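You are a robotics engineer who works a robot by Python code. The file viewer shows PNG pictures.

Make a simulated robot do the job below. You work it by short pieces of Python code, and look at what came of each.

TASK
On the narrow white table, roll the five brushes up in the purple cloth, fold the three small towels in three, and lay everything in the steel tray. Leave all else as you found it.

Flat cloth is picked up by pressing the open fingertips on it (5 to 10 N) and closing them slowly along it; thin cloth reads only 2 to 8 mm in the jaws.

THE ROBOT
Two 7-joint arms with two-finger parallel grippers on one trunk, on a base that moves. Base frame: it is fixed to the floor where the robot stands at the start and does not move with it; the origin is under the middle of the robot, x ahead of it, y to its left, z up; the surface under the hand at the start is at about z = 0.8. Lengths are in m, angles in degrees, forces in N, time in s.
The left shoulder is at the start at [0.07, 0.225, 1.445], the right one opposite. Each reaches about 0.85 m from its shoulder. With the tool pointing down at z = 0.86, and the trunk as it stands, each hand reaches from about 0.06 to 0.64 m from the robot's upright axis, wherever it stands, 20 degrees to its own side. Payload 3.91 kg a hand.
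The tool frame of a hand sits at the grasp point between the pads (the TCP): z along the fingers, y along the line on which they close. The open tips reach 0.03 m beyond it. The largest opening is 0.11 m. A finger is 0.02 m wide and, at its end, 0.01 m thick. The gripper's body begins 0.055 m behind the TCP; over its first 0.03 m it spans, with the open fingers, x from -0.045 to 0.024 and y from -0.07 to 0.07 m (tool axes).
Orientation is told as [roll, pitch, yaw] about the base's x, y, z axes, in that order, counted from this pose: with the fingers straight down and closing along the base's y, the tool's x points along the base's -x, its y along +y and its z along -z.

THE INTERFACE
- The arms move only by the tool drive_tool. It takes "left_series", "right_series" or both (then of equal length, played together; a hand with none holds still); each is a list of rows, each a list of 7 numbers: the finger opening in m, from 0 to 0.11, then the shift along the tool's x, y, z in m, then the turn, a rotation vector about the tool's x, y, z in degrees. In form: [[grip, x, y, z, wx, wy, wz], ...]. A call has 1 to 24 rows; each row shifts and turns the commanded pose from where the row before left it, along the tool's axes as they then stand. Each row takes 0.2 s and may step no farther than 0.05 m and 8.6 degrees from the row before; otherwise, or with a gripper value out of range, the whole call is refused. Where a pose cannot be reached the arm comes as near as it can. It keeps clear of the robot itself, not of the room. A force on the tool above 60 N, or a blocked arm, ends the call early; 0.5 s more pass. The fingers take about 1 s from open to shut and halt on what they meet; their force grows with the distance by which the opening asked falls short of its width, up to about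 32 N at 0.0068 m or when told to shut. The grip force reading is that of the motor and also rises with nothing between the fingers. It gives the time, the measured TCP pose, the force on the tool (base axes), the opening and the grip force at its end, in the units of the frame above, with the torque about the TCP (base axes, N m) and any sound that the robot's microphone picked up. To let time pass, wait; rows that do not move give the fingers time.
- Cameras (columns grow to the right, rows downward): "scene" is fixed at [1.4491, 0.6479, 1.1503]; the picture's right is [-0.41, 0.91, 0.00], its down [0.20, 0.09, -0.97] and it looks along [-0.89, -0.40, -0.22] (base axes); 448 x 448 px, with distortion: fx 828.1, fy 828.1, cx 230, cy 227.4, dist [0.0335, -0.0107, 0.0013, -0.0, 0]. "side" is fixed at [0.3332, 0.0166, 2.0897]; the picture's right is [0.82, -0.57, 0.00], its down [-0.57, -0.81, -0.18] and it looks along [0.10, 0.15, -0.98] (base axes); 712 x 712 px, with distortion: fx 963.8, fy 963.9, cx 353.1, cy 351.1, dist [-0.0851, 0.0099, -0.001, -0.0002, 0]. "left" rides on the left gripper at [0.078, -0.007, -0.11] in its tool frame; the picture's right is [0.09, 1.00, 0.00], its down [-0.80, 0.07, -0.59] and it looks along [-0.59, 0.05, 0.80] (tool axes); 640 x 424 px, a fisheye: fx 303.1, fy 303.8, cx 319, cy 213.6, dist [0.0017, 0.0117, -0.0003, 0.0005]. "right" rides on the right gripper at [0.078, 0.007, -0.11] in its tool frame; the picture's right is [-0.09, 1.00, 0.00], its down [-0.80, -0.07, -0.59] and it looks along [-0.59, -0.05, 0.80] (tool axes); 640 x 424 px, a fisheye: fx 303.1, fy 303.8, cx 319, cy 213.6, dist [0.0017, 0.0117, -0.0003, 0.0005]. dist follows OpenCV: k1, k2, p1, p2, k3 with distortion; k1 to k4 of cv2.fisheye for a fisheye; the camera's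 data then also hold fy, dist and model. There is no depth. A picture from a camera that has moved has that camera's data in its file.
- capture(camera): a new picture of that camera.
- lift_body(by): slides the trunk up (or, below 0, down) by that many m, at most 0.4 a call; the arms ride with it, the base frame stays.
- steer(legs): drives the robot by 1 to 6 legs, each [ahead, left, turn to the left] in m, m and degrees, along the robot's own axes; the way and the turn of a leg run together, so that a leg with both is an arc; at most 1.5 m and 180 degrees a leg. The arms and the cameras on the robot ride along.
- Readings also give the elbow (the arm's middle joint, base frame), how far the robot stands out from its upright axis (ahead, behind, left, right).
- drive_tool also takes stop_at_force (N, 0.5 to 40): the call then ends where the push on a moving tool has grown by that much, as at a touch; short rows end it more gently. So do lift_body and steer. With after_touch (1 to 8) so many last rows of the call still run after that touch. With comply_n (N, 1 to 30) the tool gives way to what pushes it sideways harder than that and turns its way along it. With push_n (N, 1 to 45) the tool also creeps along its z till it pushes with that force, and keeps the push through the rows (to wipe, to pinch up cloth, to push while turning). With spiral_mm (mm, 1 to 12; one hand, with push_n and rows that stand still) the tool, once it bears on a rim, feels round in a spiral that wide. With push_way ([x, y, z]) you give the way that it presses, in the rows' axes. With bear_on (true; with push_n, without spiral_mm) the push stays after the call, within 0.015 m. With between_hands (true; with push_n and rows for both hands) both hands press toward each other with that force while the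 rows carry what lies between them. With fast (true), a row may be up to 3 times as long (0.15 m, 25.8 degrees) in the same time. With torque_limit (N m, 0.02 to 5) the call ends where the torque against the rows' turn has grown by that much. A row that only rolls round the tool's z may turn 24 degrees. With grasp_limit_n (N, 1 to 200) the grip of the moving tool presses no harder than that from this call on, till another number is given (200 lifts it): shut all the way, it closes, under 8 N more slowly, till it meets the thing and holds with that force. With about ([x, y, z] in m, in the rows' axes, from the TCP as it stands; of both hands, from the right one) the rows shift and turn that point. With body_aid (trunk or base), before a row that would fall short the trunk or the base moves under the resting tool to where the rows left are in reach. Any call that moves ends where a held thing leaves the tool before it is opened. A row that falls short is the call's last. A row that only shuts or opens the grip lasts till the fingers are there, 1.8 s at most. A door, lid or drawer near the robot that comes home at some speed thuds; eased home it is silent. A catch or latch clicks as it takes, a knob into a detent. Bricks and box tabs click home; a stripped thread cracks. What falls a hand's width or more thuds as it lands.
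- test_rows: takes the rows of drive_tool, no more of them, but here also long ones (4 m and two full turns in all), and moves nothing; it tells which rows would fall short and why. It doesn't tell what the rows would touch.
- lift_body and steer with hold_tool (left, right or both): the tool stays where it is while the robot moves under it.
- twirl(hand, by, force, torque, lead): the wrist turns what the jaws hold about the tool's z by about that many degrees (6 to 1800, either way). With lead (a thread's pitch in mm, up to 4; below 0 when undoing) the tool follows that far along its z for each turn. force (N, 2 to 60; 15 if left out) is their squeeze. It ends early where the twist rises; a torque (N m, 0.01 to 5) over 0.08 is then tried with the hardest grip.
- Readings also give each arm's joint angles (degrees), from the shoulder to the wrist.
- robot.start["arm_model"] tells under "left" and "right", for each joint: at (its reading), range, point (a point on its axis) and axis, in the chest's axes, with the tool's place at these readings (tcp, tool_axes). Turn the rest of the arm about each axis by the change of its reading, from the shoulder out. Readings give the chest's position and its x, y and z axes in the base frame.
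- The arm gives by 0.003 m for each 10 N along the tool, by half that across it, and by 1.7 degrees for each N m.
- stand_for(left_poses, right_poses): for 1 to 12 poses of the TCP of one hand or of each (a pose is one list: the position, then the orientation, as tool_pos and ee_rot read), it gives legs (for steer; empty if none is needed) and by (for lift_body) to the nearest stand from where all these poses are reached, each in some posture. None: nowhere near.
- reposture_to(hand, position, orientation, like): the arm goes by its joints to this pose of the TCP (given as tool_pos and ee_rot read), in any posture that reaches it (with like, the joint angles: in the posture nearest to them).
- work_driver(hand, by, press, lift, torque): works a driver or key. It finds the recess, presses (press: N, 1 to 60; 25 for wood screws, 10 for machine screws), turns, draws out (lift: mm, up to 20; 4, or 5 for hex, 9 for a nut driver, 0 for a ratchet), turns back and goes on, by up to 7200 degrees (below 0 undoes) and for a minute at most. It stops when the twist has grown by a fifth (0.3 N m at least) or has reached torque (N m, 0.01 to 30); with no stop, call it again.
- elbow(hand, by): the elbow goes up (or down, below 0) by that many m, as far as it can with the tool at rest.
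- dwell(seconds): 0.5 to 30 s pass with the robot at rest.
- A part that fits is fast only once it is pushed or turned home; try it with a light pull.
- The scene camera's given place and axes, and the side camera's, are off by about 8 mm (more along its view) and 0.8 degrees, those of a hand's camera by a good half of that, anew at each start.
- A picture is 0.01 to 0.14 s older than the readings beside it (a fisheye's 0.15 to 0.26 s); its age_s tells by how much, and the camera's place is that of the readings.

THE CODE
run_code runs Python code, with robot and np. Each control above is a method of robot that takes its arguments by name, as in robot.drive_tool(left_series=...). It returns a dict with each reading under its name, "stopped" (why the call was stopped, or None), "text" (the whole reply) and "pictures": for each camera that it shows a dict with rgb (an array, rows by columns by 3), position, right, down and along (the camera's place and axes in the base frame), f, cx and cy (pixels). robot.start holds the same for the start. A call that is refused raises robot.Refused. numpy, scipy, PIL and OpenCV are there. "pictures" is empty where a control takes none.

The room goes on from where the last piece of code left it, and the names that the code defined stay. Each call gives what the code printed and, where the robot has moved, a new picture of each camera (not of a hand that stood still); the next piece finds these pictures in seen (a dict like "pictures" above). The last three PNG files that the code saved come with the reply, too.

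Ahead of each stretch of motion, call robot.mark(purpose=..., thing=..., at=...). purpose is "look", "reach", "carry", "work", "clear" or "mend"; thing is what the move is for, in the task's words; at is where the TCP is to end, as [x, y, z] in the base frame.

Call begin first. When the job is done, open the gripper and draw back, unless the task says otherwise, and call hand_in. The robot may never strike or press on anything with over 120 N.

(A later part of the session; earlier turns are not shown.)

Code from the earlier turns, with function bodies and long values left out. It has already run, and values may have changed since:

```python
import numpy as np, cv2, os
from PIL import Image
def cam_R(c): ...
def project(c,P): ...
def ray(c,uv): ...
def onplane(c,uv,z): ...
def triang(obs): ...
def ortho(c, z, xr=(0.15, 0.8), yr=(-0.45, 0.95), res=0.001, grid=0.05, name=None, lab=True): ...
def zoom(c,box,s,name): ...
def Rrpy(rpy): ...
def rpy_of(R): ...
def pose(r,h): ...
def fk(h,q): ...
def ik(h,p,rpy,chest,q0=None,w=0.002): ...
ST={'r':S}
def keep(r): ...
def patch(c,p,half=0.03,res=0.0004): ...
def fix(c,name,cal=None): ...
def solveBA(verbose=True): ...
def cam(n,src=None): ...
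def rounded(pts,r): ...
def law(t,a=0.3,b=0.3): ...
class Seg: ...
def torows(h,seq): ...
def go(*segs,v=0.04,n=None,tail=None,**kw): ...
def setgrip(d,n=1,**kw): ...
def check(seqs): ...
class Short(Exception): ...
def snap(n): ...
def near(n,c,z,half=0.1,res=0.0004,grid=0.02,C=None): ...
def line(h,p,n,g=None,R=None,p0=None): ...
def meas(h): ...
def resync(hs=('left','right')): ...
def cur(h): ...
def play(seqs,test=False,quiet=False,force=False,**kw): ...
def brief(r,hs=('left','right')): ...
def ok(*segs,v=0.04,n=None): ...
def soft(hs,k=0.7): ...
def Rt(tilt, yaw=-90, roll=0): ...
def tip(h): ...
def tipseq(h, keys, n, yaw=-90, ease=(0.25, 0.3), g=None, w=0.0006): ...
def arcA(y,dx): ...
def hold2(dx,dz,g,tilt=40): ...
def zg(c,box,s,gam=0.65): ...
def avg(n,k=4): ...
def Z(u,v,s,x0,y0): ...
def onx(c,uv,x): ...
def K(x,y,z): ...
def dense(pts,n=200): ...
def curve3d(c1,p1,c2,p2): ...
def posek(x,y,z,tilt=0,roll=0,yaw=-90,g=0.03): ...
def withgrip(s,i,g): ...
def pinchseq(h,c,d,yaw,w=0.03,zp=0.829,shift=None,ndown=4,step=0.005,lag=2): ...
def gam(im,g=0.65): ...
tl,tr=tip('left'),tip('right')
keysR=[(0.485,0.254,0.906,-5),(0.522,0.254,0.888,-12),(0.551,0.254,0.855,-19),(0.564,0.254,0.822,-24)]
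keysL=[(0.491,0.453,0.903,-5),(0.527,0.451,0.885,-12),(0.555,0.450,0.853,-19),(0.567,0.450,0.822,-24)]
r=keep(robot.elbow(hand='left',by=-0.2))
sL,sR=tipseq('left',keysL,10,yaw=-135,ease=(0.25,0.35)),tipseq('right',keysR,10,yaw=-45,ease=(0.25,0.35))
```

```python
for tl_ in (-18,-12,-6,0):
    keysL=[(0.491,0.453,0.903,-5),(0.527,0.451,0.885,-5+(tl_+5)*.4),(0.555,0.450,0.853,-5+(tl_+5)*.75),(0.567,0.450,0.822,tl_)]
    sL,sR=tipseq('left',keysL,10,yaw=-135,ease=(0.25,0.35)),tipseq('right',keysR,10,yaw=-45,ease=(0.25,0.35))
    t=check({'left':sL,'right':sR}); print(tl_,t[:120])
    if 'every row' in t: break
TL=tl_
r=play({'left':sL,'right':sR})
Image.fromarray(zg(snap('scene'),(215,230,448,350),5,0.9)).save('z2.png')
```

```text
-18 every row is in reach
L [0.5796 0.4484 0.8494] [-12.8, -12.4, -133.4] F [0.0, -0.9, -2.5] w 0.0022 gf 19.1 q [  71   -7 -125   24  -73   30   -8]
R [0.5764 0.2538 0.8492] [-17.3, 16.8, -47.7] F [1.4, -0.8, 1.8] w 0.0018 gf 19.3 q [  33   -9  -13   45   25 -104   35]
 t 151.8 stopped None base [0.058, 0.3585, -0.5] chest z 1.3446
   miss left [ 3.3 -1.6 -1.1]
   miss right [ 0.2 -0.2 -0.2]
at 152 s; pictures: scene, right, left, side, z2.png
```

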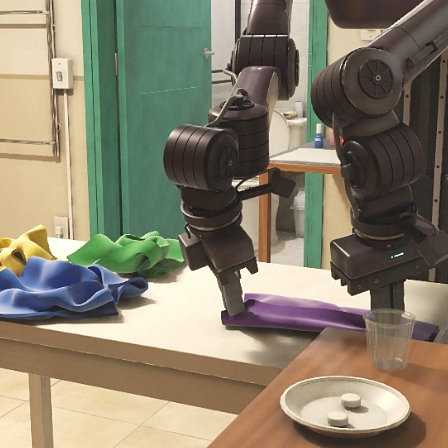

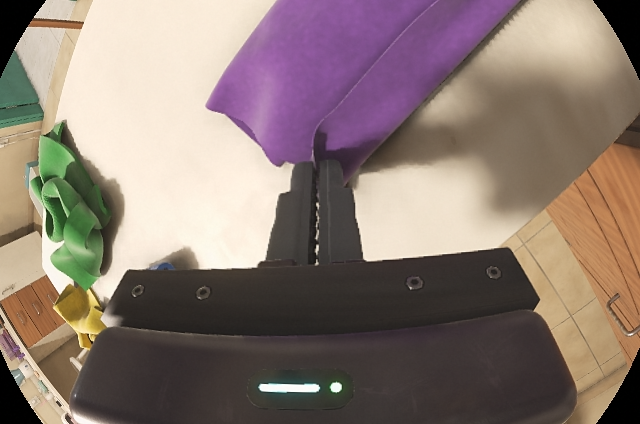

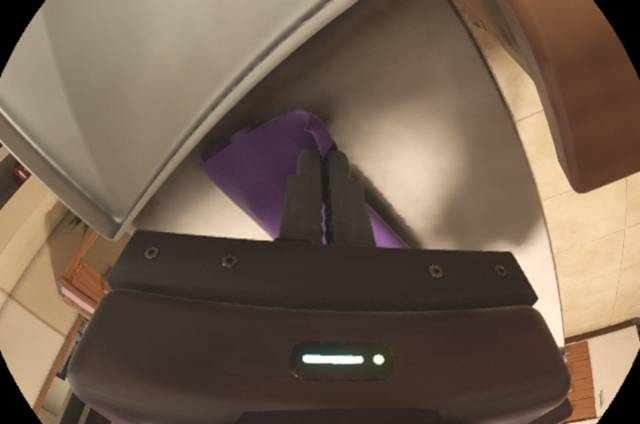

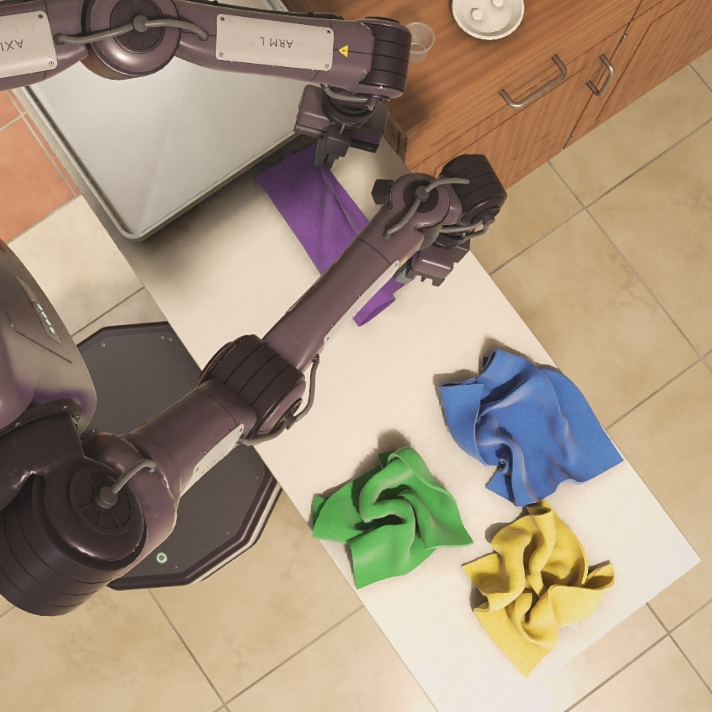

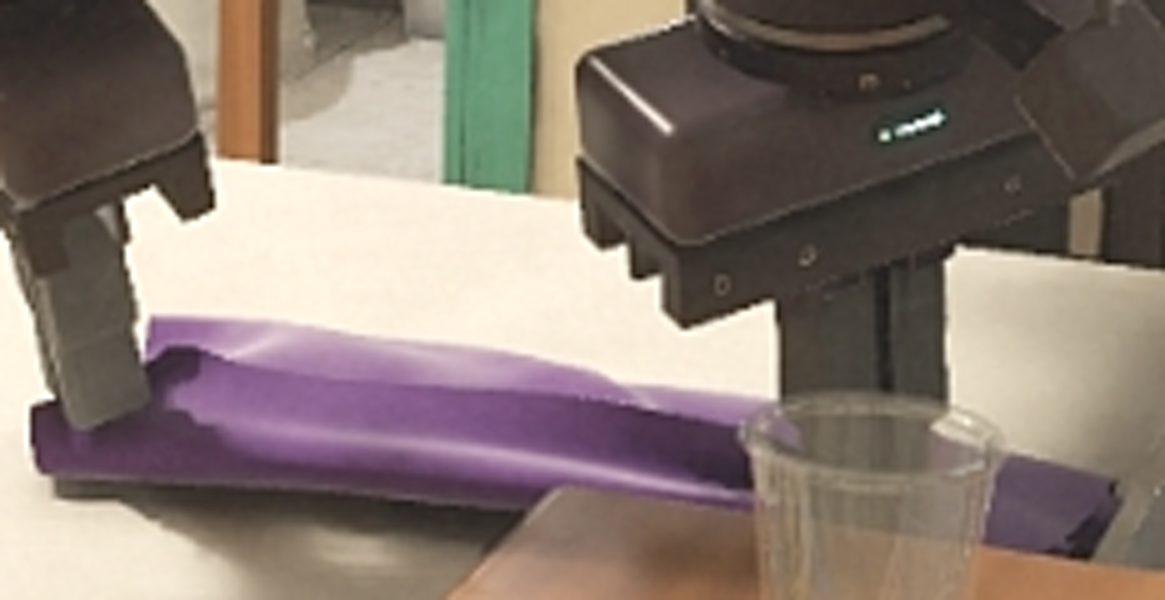

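```python
Image.fromarray(gam(near('side',(0.52,0.36),0.815,half=0.15,res=0.0003,grid=0.02))).save('z3.png')
Image.fromarray(np.hstack([zg(snap('right'),(190,0,540,220),3,0.7),zg(snap('left'),(190,70,420,290),3,0.6)])).save('z1.png')
```

```text
at 152 s; pictures: z3.png, z1.png
```

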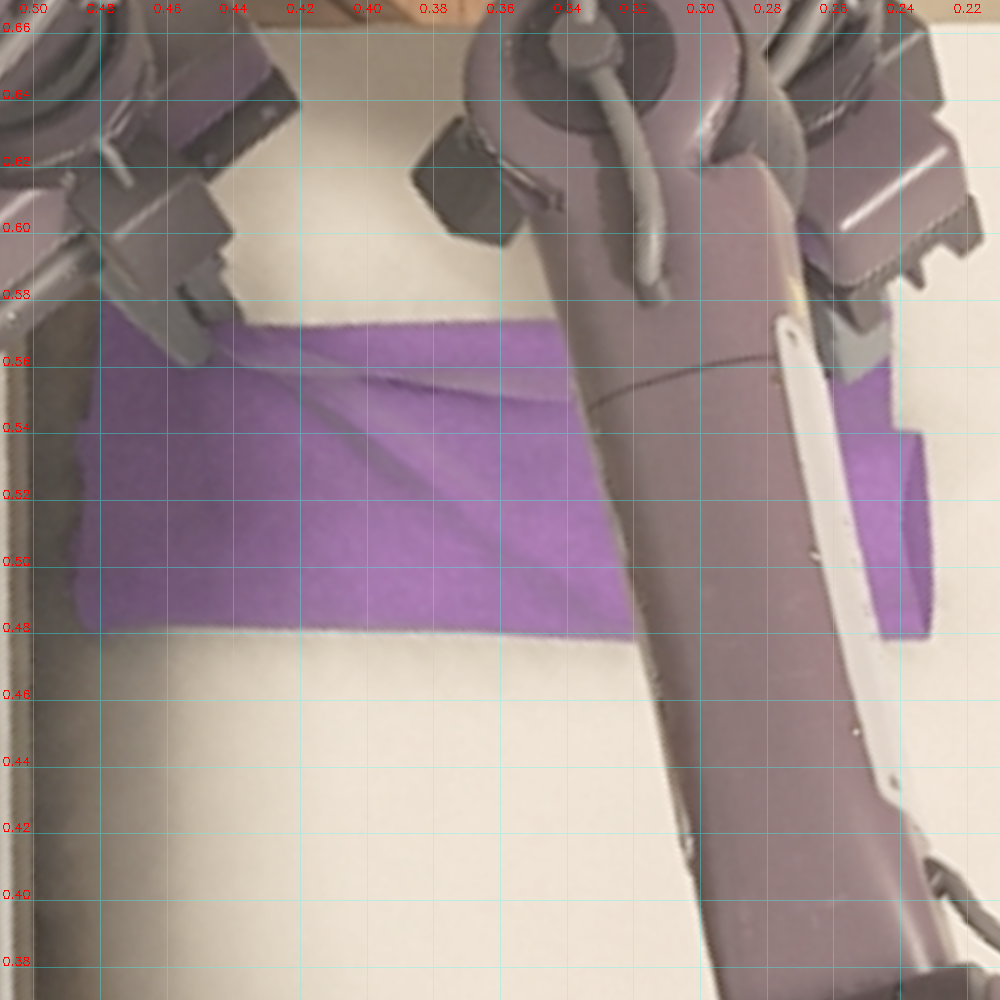

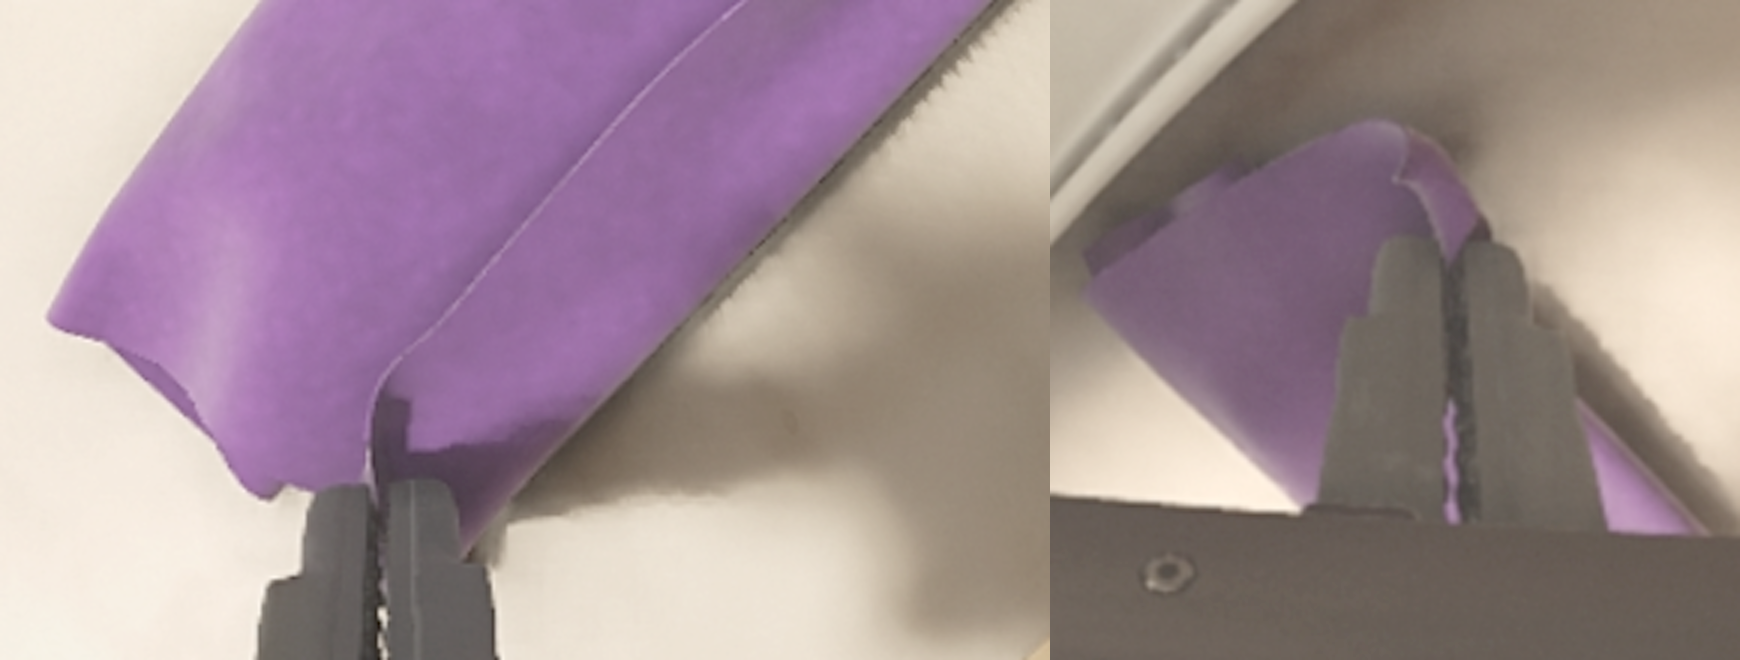

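```python
keysR=[(0.564,0.254,0.822,-24),(0.577,0.253,0.820,-23),(0.588,0.252,0.816,-22)]
keysL=[(0.567,0.450,0.822,-18),(0.577,0.451,0.820,-13),(0.585,0.452,0.816,-8)]
sL,sR=tipseq('left',keysL,6,yaw=-135),tipseq('right',keysR,6,yaw=-45)
r=play({'left':sL,'right':sR})
Image.fromarray(gam(near('side',(0.52,0.36),0.815,half=0.15,res=0.0003,grid=0.02))).save('z3.png')
Image.fromarray(zg(snap('scene'),(200,250,448,350),5,0.9)).save('z2.png')
```

```text
L [0.5909 0.4505 0.8453] [-5.3, -5.7, -134.6] F [0.1, -1.9, -2.9] w 0.0022 gf 19.5 q [  73    6 -113   46  -66   10    0]
R [0.5993 0.2523 0.8437] [-16.0, 15.6, -47.2] F [-0.3, 1.1, 1.6] w 0.0019 gf 20.0 q [ 39 -11  -9  36  23 -98  36]
 t 153.3 stopped None base [0.058, 0.3585, -0.5] chest z 1.3446
   miss left [ 1.7 -1.5 -0.4]
   miss right [ 0.1  0.3 -0.1]
at 154 s; pictures: scene, right, left, side, z3.png, z2.png
```

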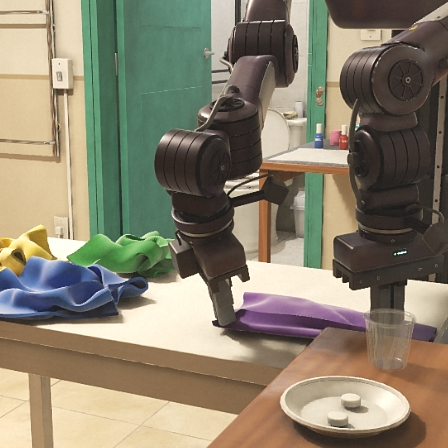

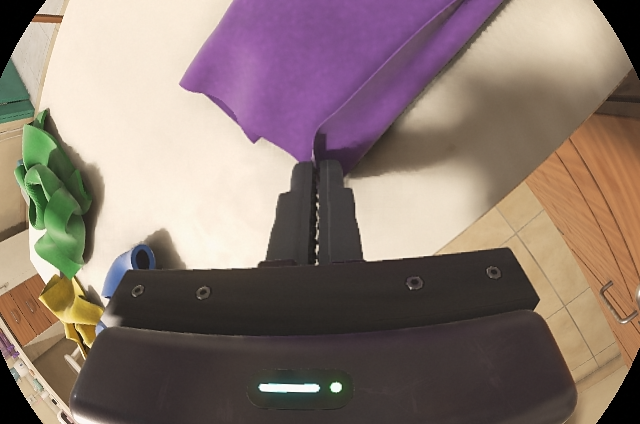

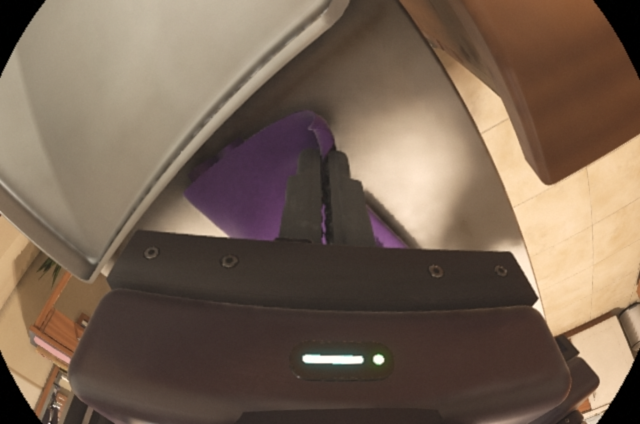

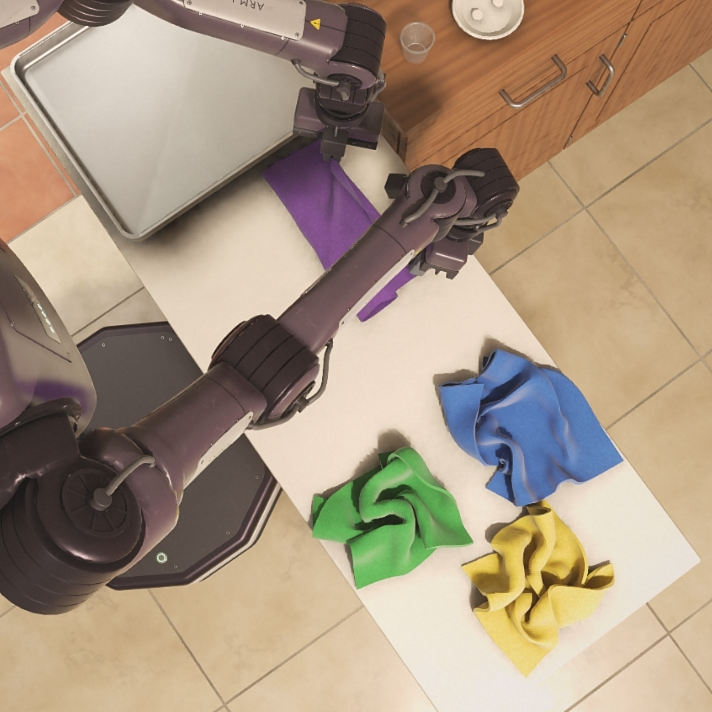

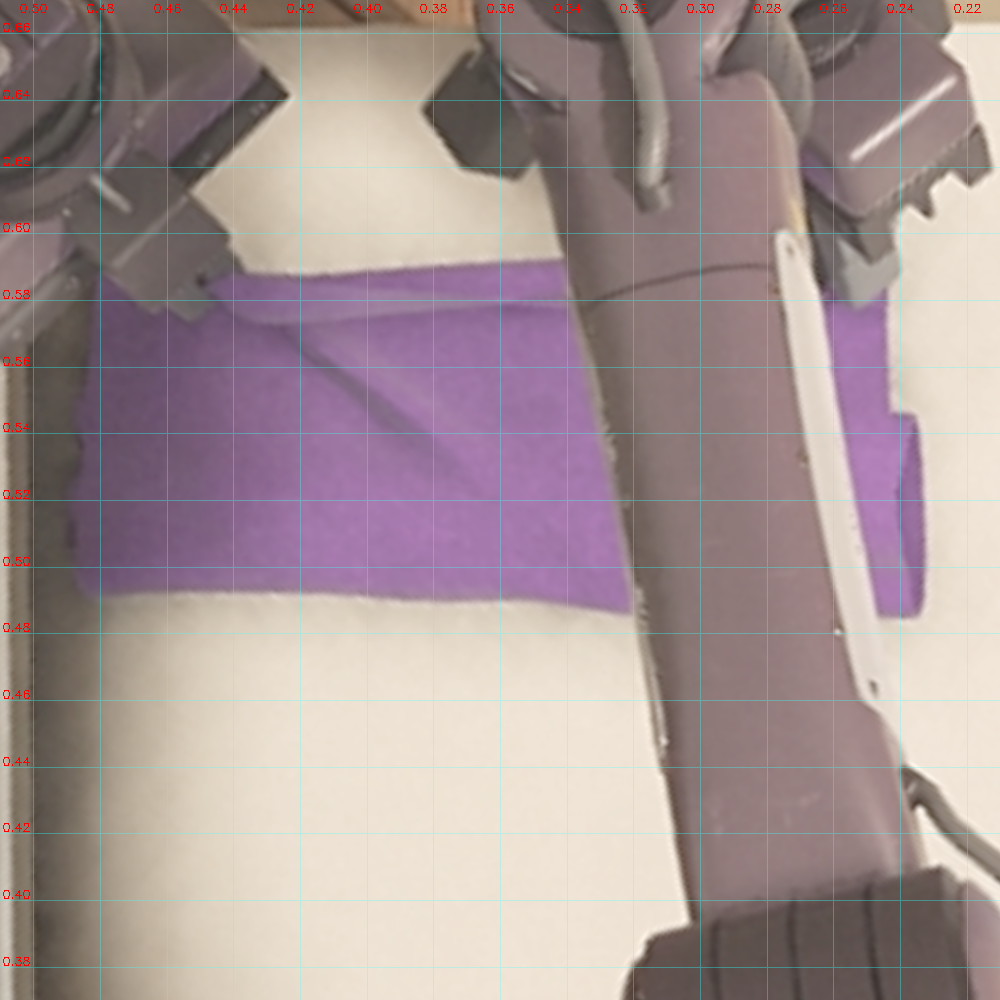

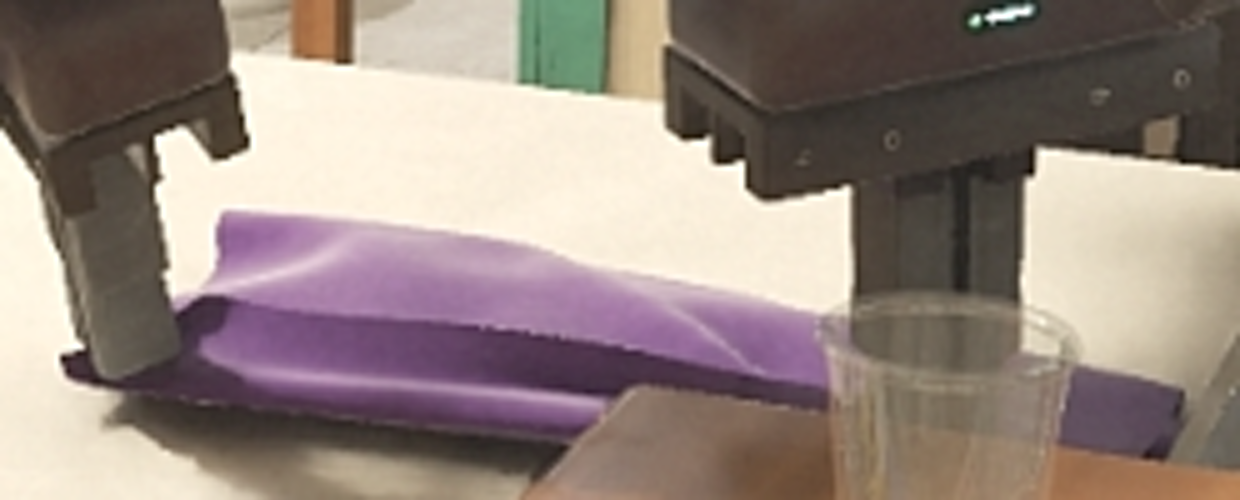

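```python
robot.mark(purpose='clear',thing='corners of the purple cloth',at=[0.61,0.25,0.86])
pR_,RR_,_=sR[-1]; pL_,RL_,_=sL[-1]
d=[np.array(v) for v in ([0,0,0],[0.005,0,0],[0.012,0,0.001],[0.018,0,0.006],[0.020,0,0.016])]
r=play({'left':[(pL_+v,RL_,0.016) for v in d],'right':[(pR_+v*[0.8,1,1],RR_,0.016) for v in d]})
Image.fromarray(gam(near('side',(0.52,0.36),0.815,half=0.15,res=0.0003,grid=0.02))).save('z3.png')
Image.fromarray(zg(snap('scene'),(180,250,448,360),5,0.9)).save('z2.png')
```

```text
L [0.6108 0.4515 0.8611] [-5.8, -5.6, -134.6] F [-1.4, 0.2, -2.4] w 0.0162 gf 0.0 q [  74    2 -114   39  -68   14   -4]
R [0.6138 0.2515 0.8596] [-16.0, 15.7, -47.1] F [0.5, -1.5, 1.6] w 0.0159 gf 0.0 q [ 43 -11  -8  33  22 -98  36]
 t 160.5 stopped None base [0.058, 0.3585, -0.5] chest z 1.3446
   miss left [ 1.6 -0.5 -0.6]
   miss right [-1.4 -0.5 -0.2]
at 161 s; pictures: scene, right, left, side, z3.png, z2.png
```

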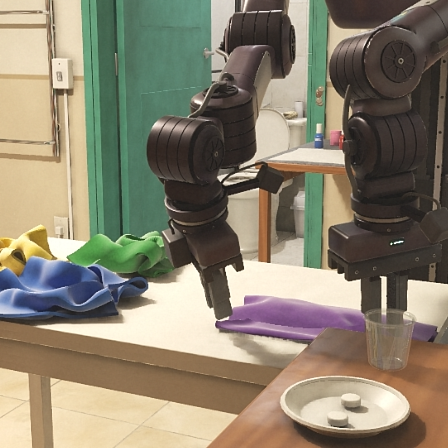

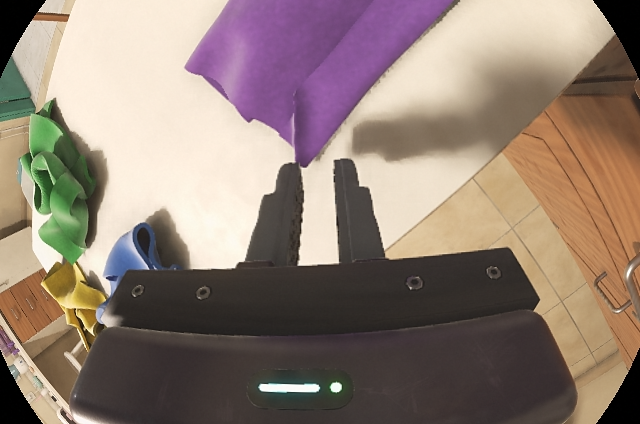

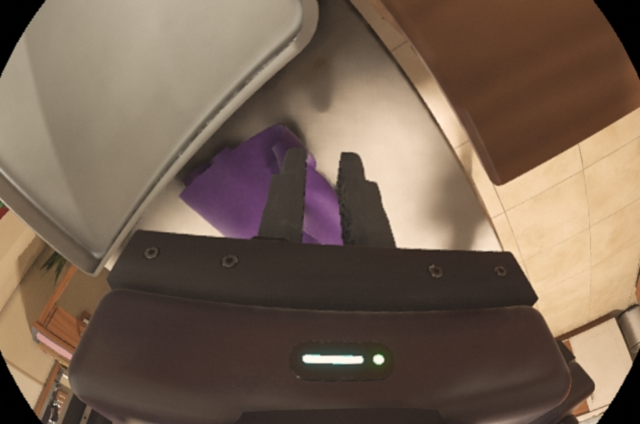

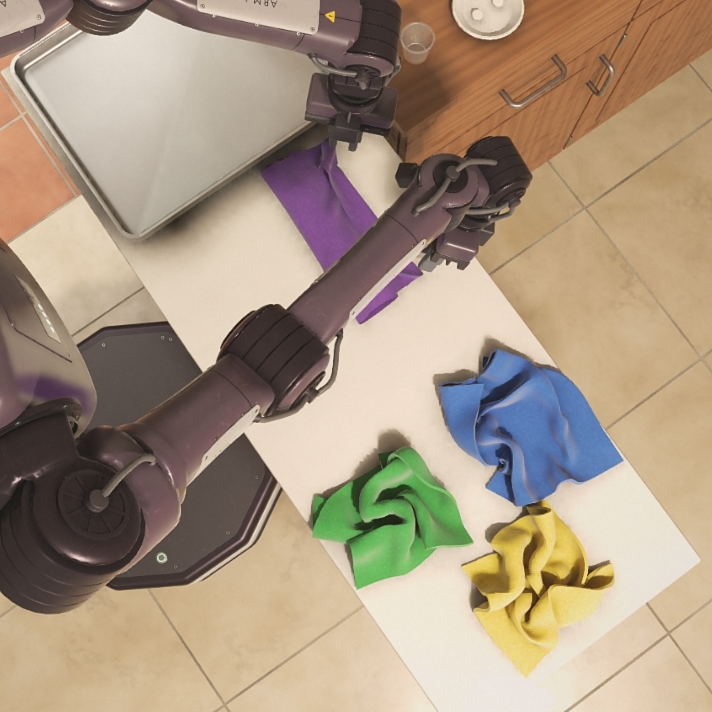

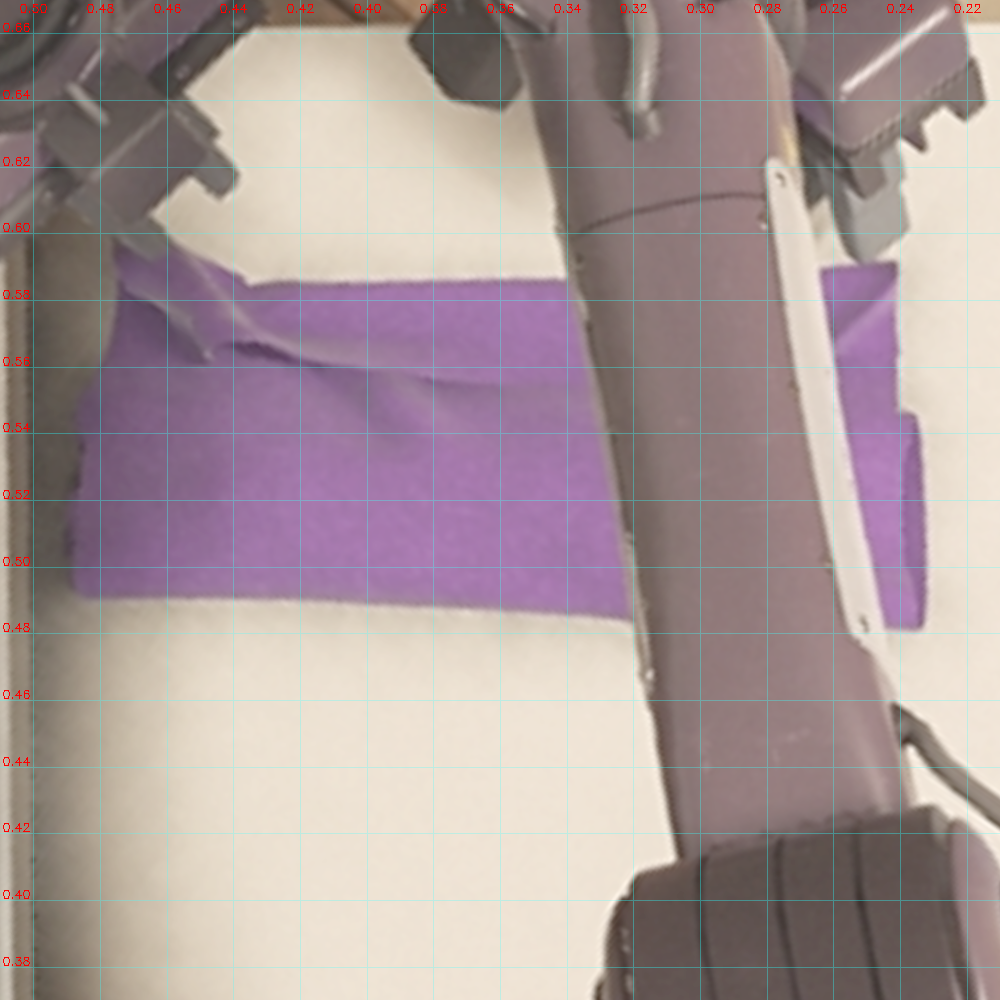

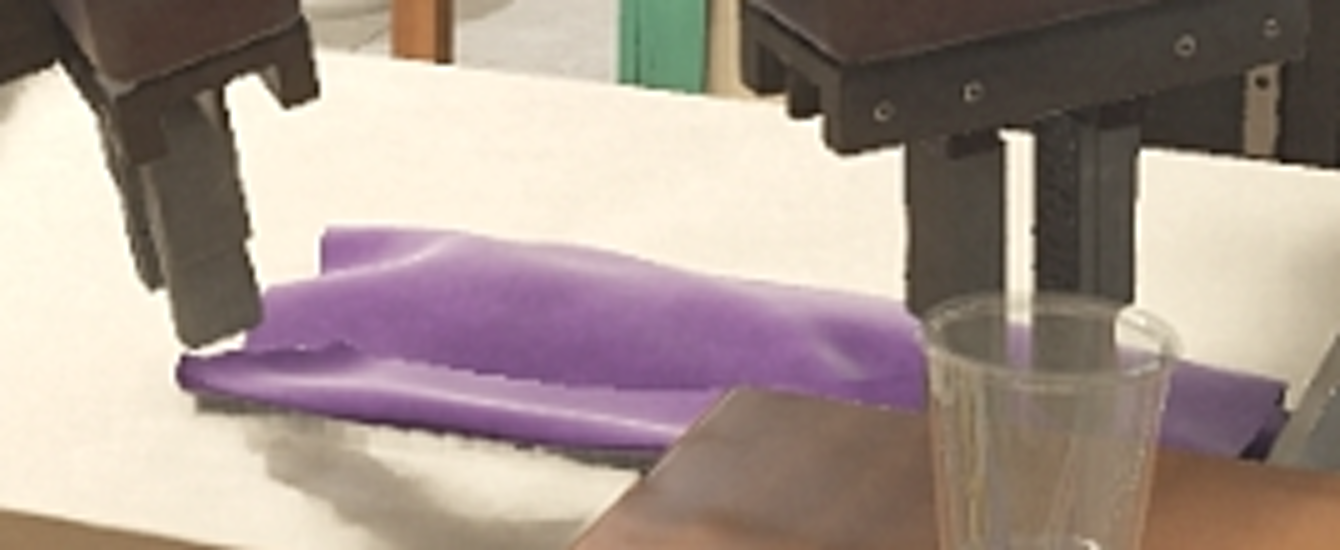

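```python
print(ST['r']['left_elbow'])
robot.mark(purpose='reach',thing='the roll of brushes',at=[0.51,0.362,0.835])
r=keep(robot.elbow(hand='left',by=-0.2)); brief(r); print(r['left_elbow'])
```

```text
[0.418, 0.579, 1.256]
L [0.6104 0.4516 0.861 ] [-5.7, -5.7, -134.6] F [1.1, 0.5, -0.8] w 0.0162 gf 0.0 q [ 40  -4  -9  40 -66 -85 -60]
R [0.6139 0.2513 0.8601] [-16.0, 15.7, -47.1] F [0.3, -1.1, 1.2] w 0.0159 gf 0.0 q [ 43 -11  -8  33  22 -98  36]
 t 163.3 stopped None base [0.058, 0.3585, -0.5] chest z 1.3449
   left hand out of reach, approached as far as the arm can row 1
[0.338, 0.565, 1.128]
at 163 s; pictures: scene, side
```

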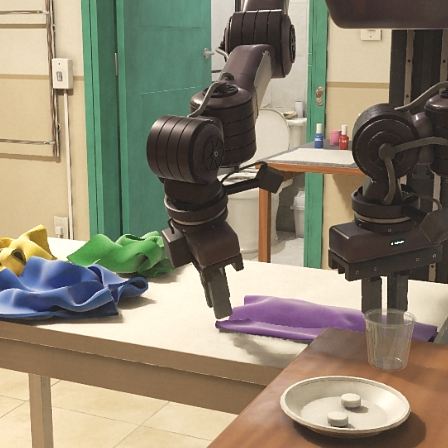

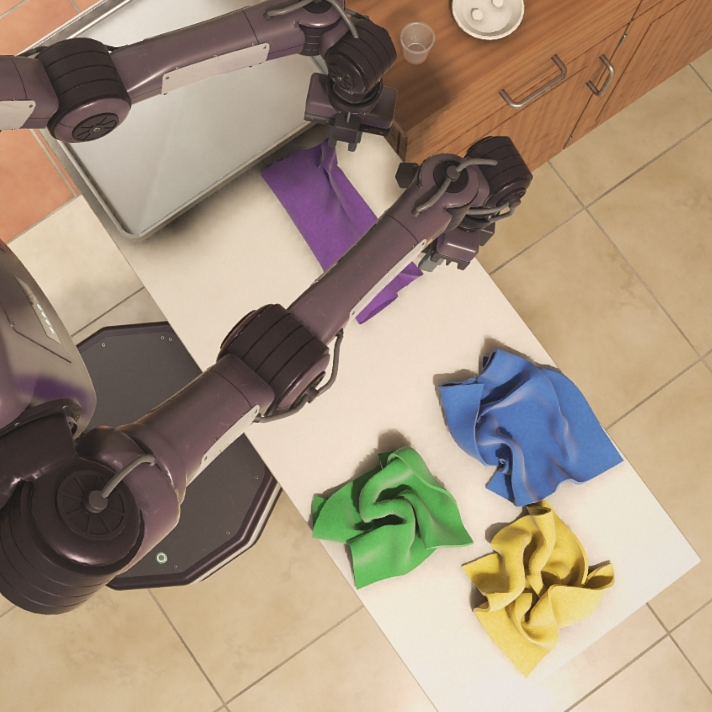

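```python
resync()
robot.mark(purpose='reach',thing='the roll of brushes',at=[0.513,0.362,0.836])
sl=Seg('left',[[0.59,0.44,0.885],[0.513,0.362,0.88],[0.513,0.362,0.8365]],rpy=[0,0,-90],rot=(0.05,0.7),grip=0.076,r=0.035)
sr=Seg('right',[[0.59,0.22,0.90],[0.50,0.09,0.915]],rpy=[0,0,-30],rot=(0.05,0.95),grip=0.04,r=0.05,win=(0,0.75))
print(ok(sl,sr,n=13))
r=go(sl,sr,n=13)
Image.fromarray(gam(near('side',(0.52,0.36),0.812,half=0.15,res=0.0003,grid=0.02))).save('z3.png')
```

```text
(True, 13, 'every row is in reach')
L [0.512  0.3623 0.8374] [0.1, 0.1, -90.1] F [-1.1, 0.2, -3.3] w 0.0761 gf 0.1 q [ 10  -6 -31  77   5 -89 -63]
R [0.5005 0.0905 0.9145] [0.2, -0.2, -30.2] F [0.7, -1.1, 1.0] w 0.0399 gf 0.1 q [  -1   -1    8  104   -2 -103   24]
 t 168.6 stopped None base [0.058, 0.3585, -0.5] chest z 1.3451
   miss left [-1.   0.3  0.9]
   miss right [ 0.5  0.5 -0.5]
at 169 s; pictures: scene, right, left, side, z3.png
```

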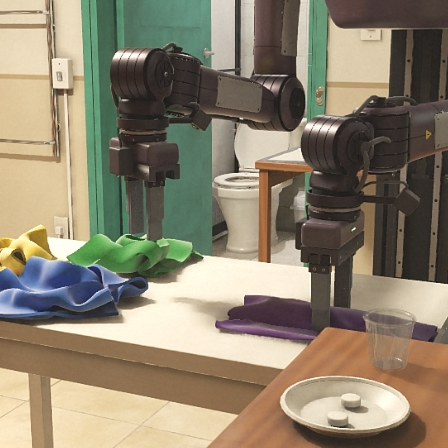

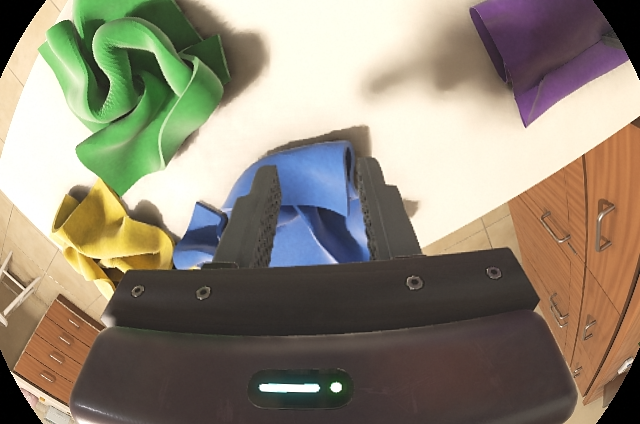

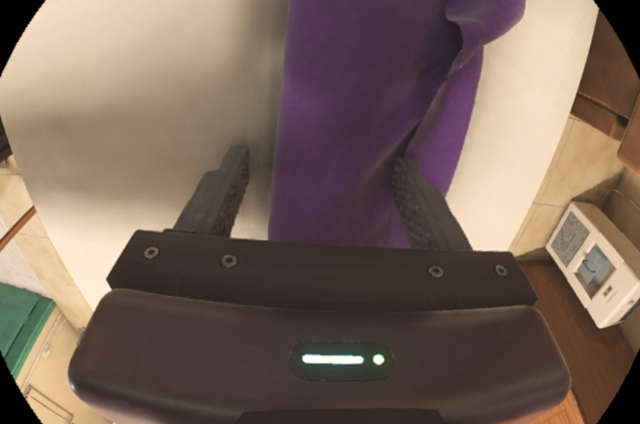

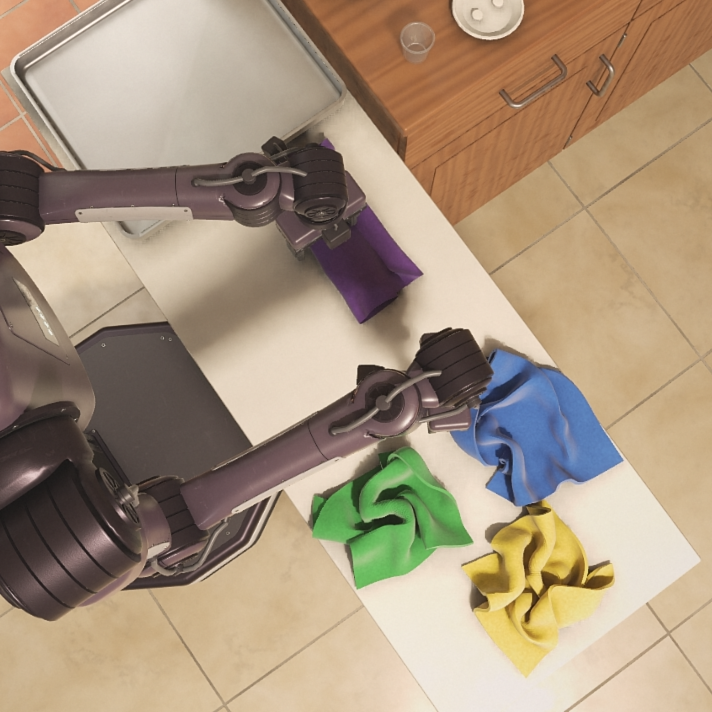

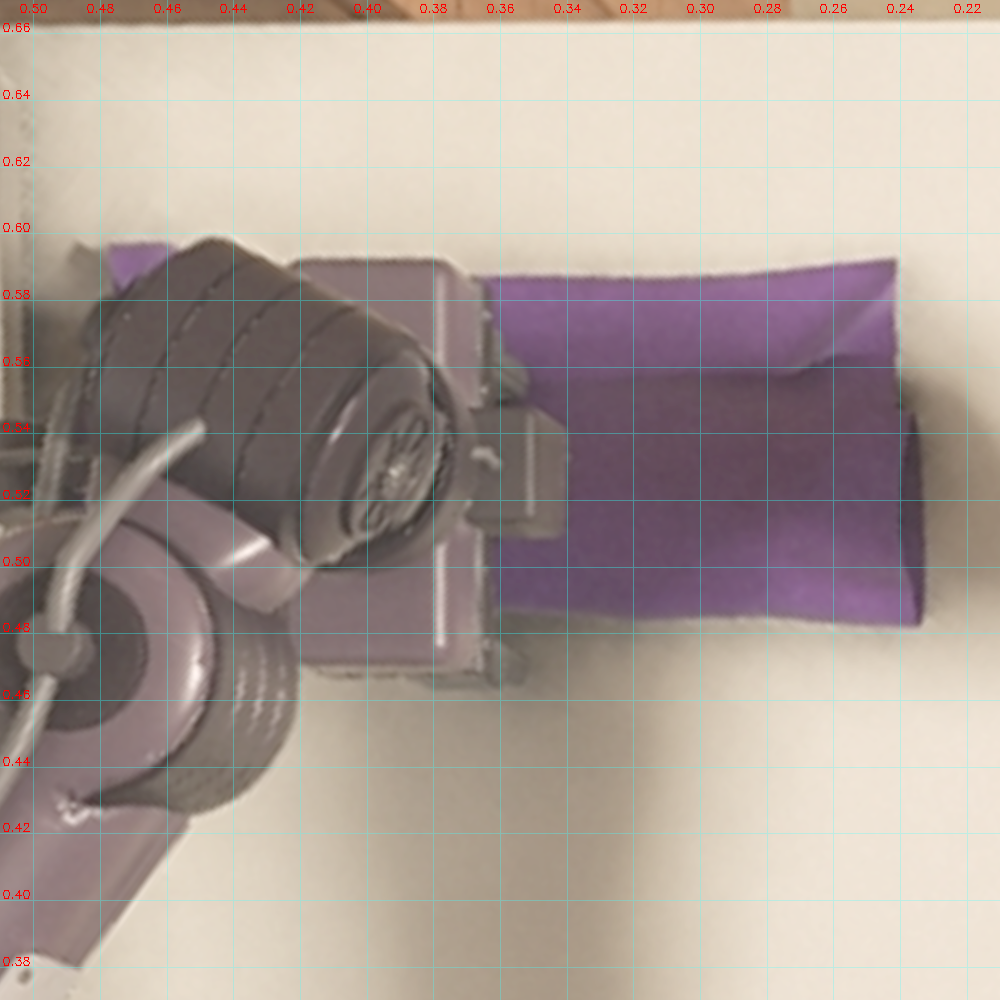

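```python
soft(['left'],0.8)
ws=[0.070,0.064,0.058,0.052,0.046,0.040,0.034,0.0,0.0,0.0]
xs=[0.510,0.509,0.511,0.514,0.517,0.520,0.523,0.526,0.528,0.529]
zs=[0.8352,0.834]+[0.8338]*8
R=Rrpy([0,0,-90])
r=play({'left':[(np.array([x,0.362,z]),R,w) for x,z,w in zip(xs,zs,ws)]+[(np.array([0.529,0.362,0.8338]),R,0.0)]},grasp_limit_n=24)
Image.fromarray(zg(snap('scene'),(200,250,448,360),5,0.9)).save('z2.png')
```

```text
L [0.5293 0.3622 0.8338] [-0.3, 0.0, -90.2] F [-1.2, -0.5, 2.5] w 0.0314 gf 22.0 q [ 13  -8 -29  73   4 -88 -64]
 t 170.9 stopped None base [0.058, 0.3585, -0.5] chest z 1.3451
   miss left [0.3 0.2 0. ]
at 171 s; pictures: scene, left, side, z2.png
```

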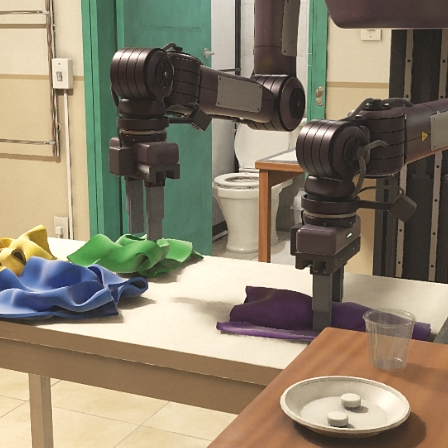

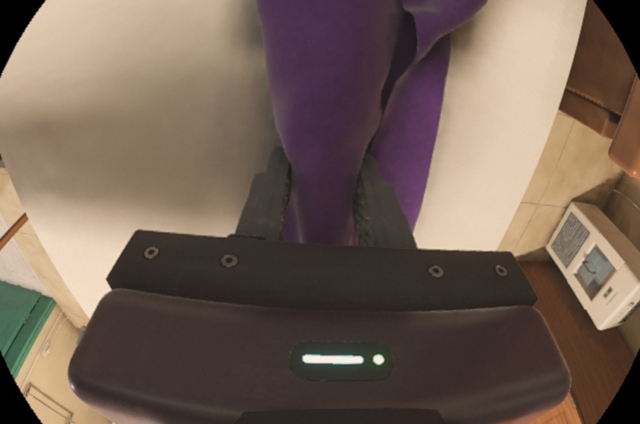

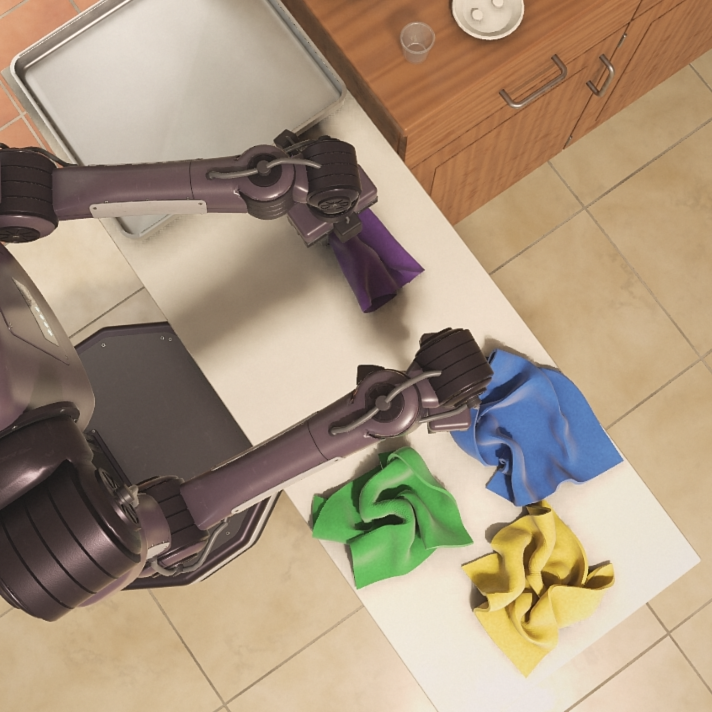

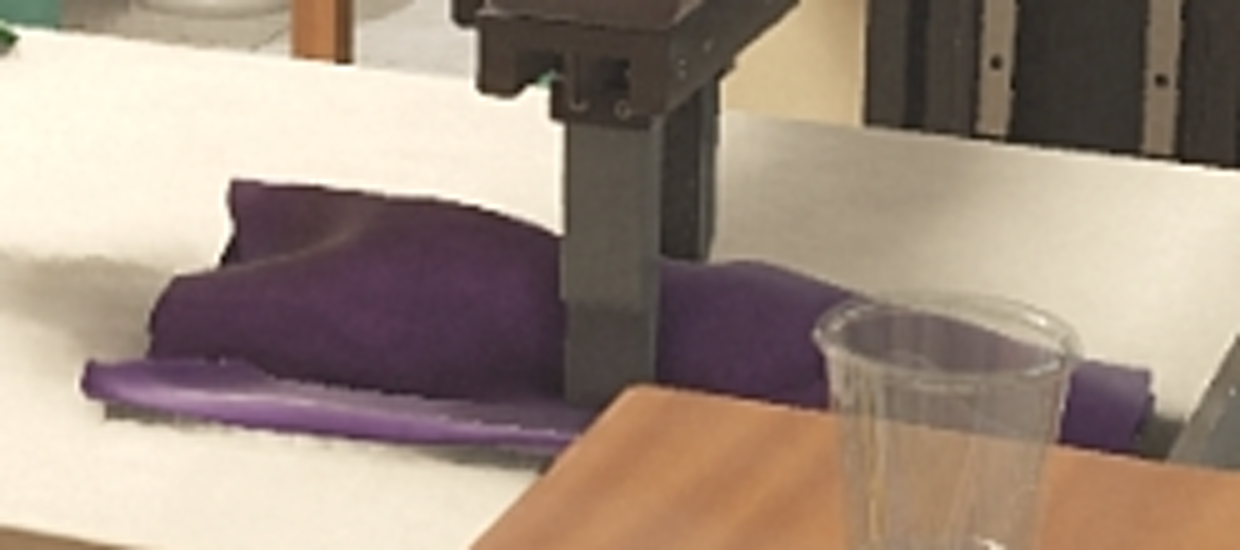

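```python
robot.mark(purpose='carry',thing='the roll of brushes into the steel tray',at=[0.60,0.671,0.842])
r=go(Seg('left',[[0.529,0.362,0.935]],rpy=[0,0,-90]),n=8)
Image.fromarray(zg(snap('scene'),(200,170,448,340),5,0.8)).save('z2.png')
```

```text
L [0.5295 0.3621 0.935 ] [-0.2, 0.1, -90.2] F [-0.9, -0.2, -4.2] w 0.0311 gf 21.4 q [  14   -7  -30   88    3 -104  -63]
 t 172.9 stopped None base [0.058, 0.3585, -0.5] chest z 1.345
   miss left [0.5 0.1 0. ]
at 174 s; pictures: scene, left, side, z2.png
```

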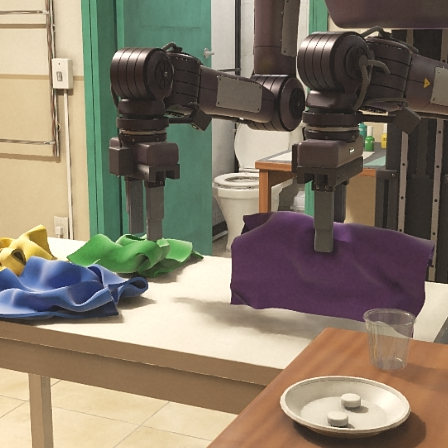

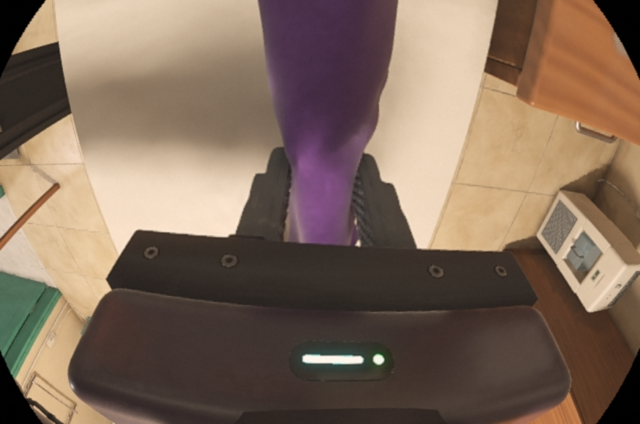

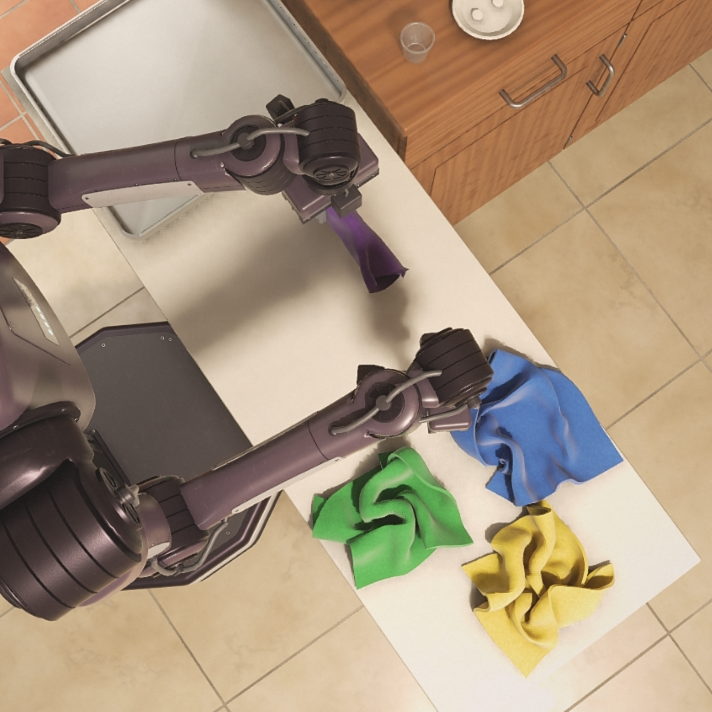

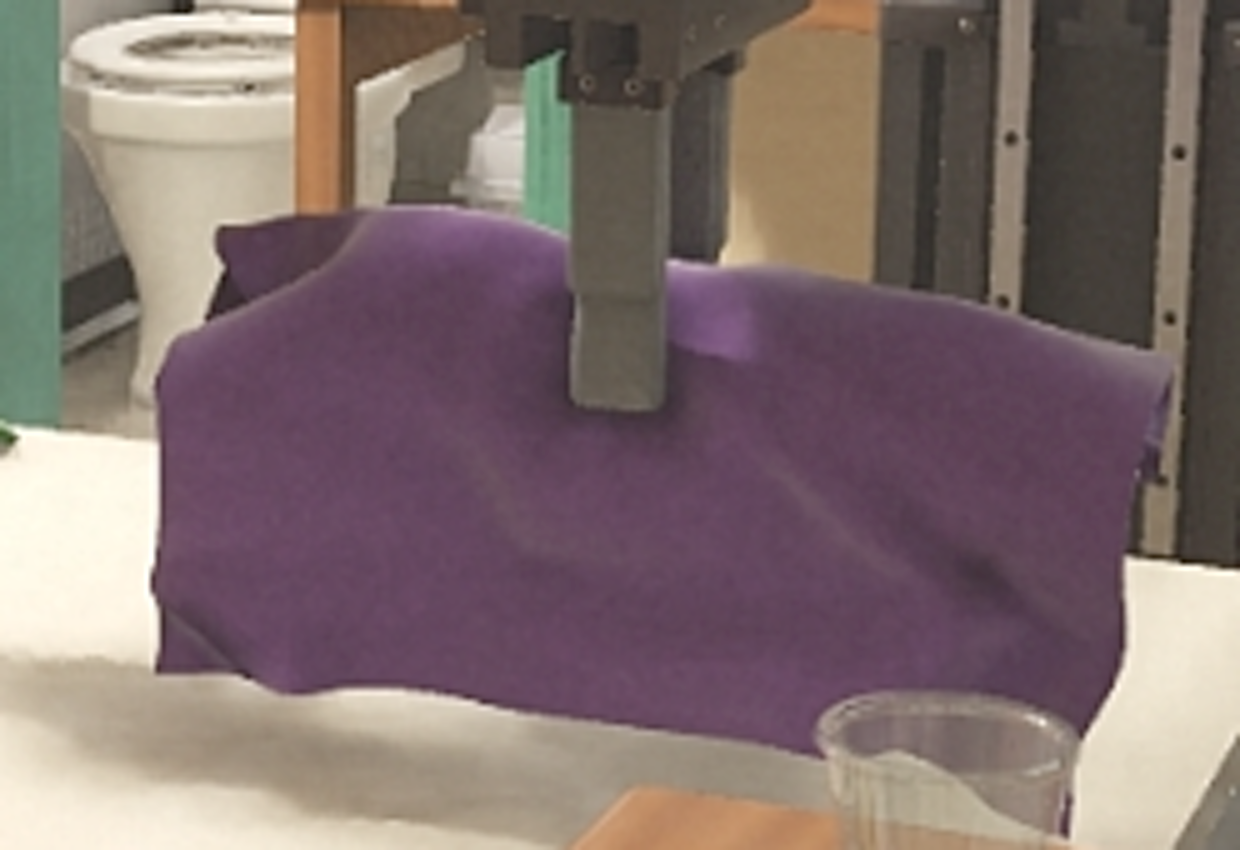

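```python
soft(['left'],0.5); t=tip('left')
keys=[tuple(t)+(0,),(0.527,0.385,0.932,8),(0.515,0.50,0.942,14),(0.497,0.645,0.935,16),(0.50,0.672,0.905,18)]
sq=tipseq('left',keys,15,ease=(0.3,0.35))
r=play({'left':sq})
```

```text
L [0.4906 0.6731 0.9333] [18.1, 0.1, -90.1] F [-1.3, 0.5, -2.9] w 0.031 gf 20.5 q [ -10  -10   17  116    8  -87 -118]
 t 178.1 stopped None base [0.058, 0.3585, -0.5] chest z 1.3445
   miss left [-0.1  1.1 -0.2]
at 179 s; pictures: scene, left, side
```

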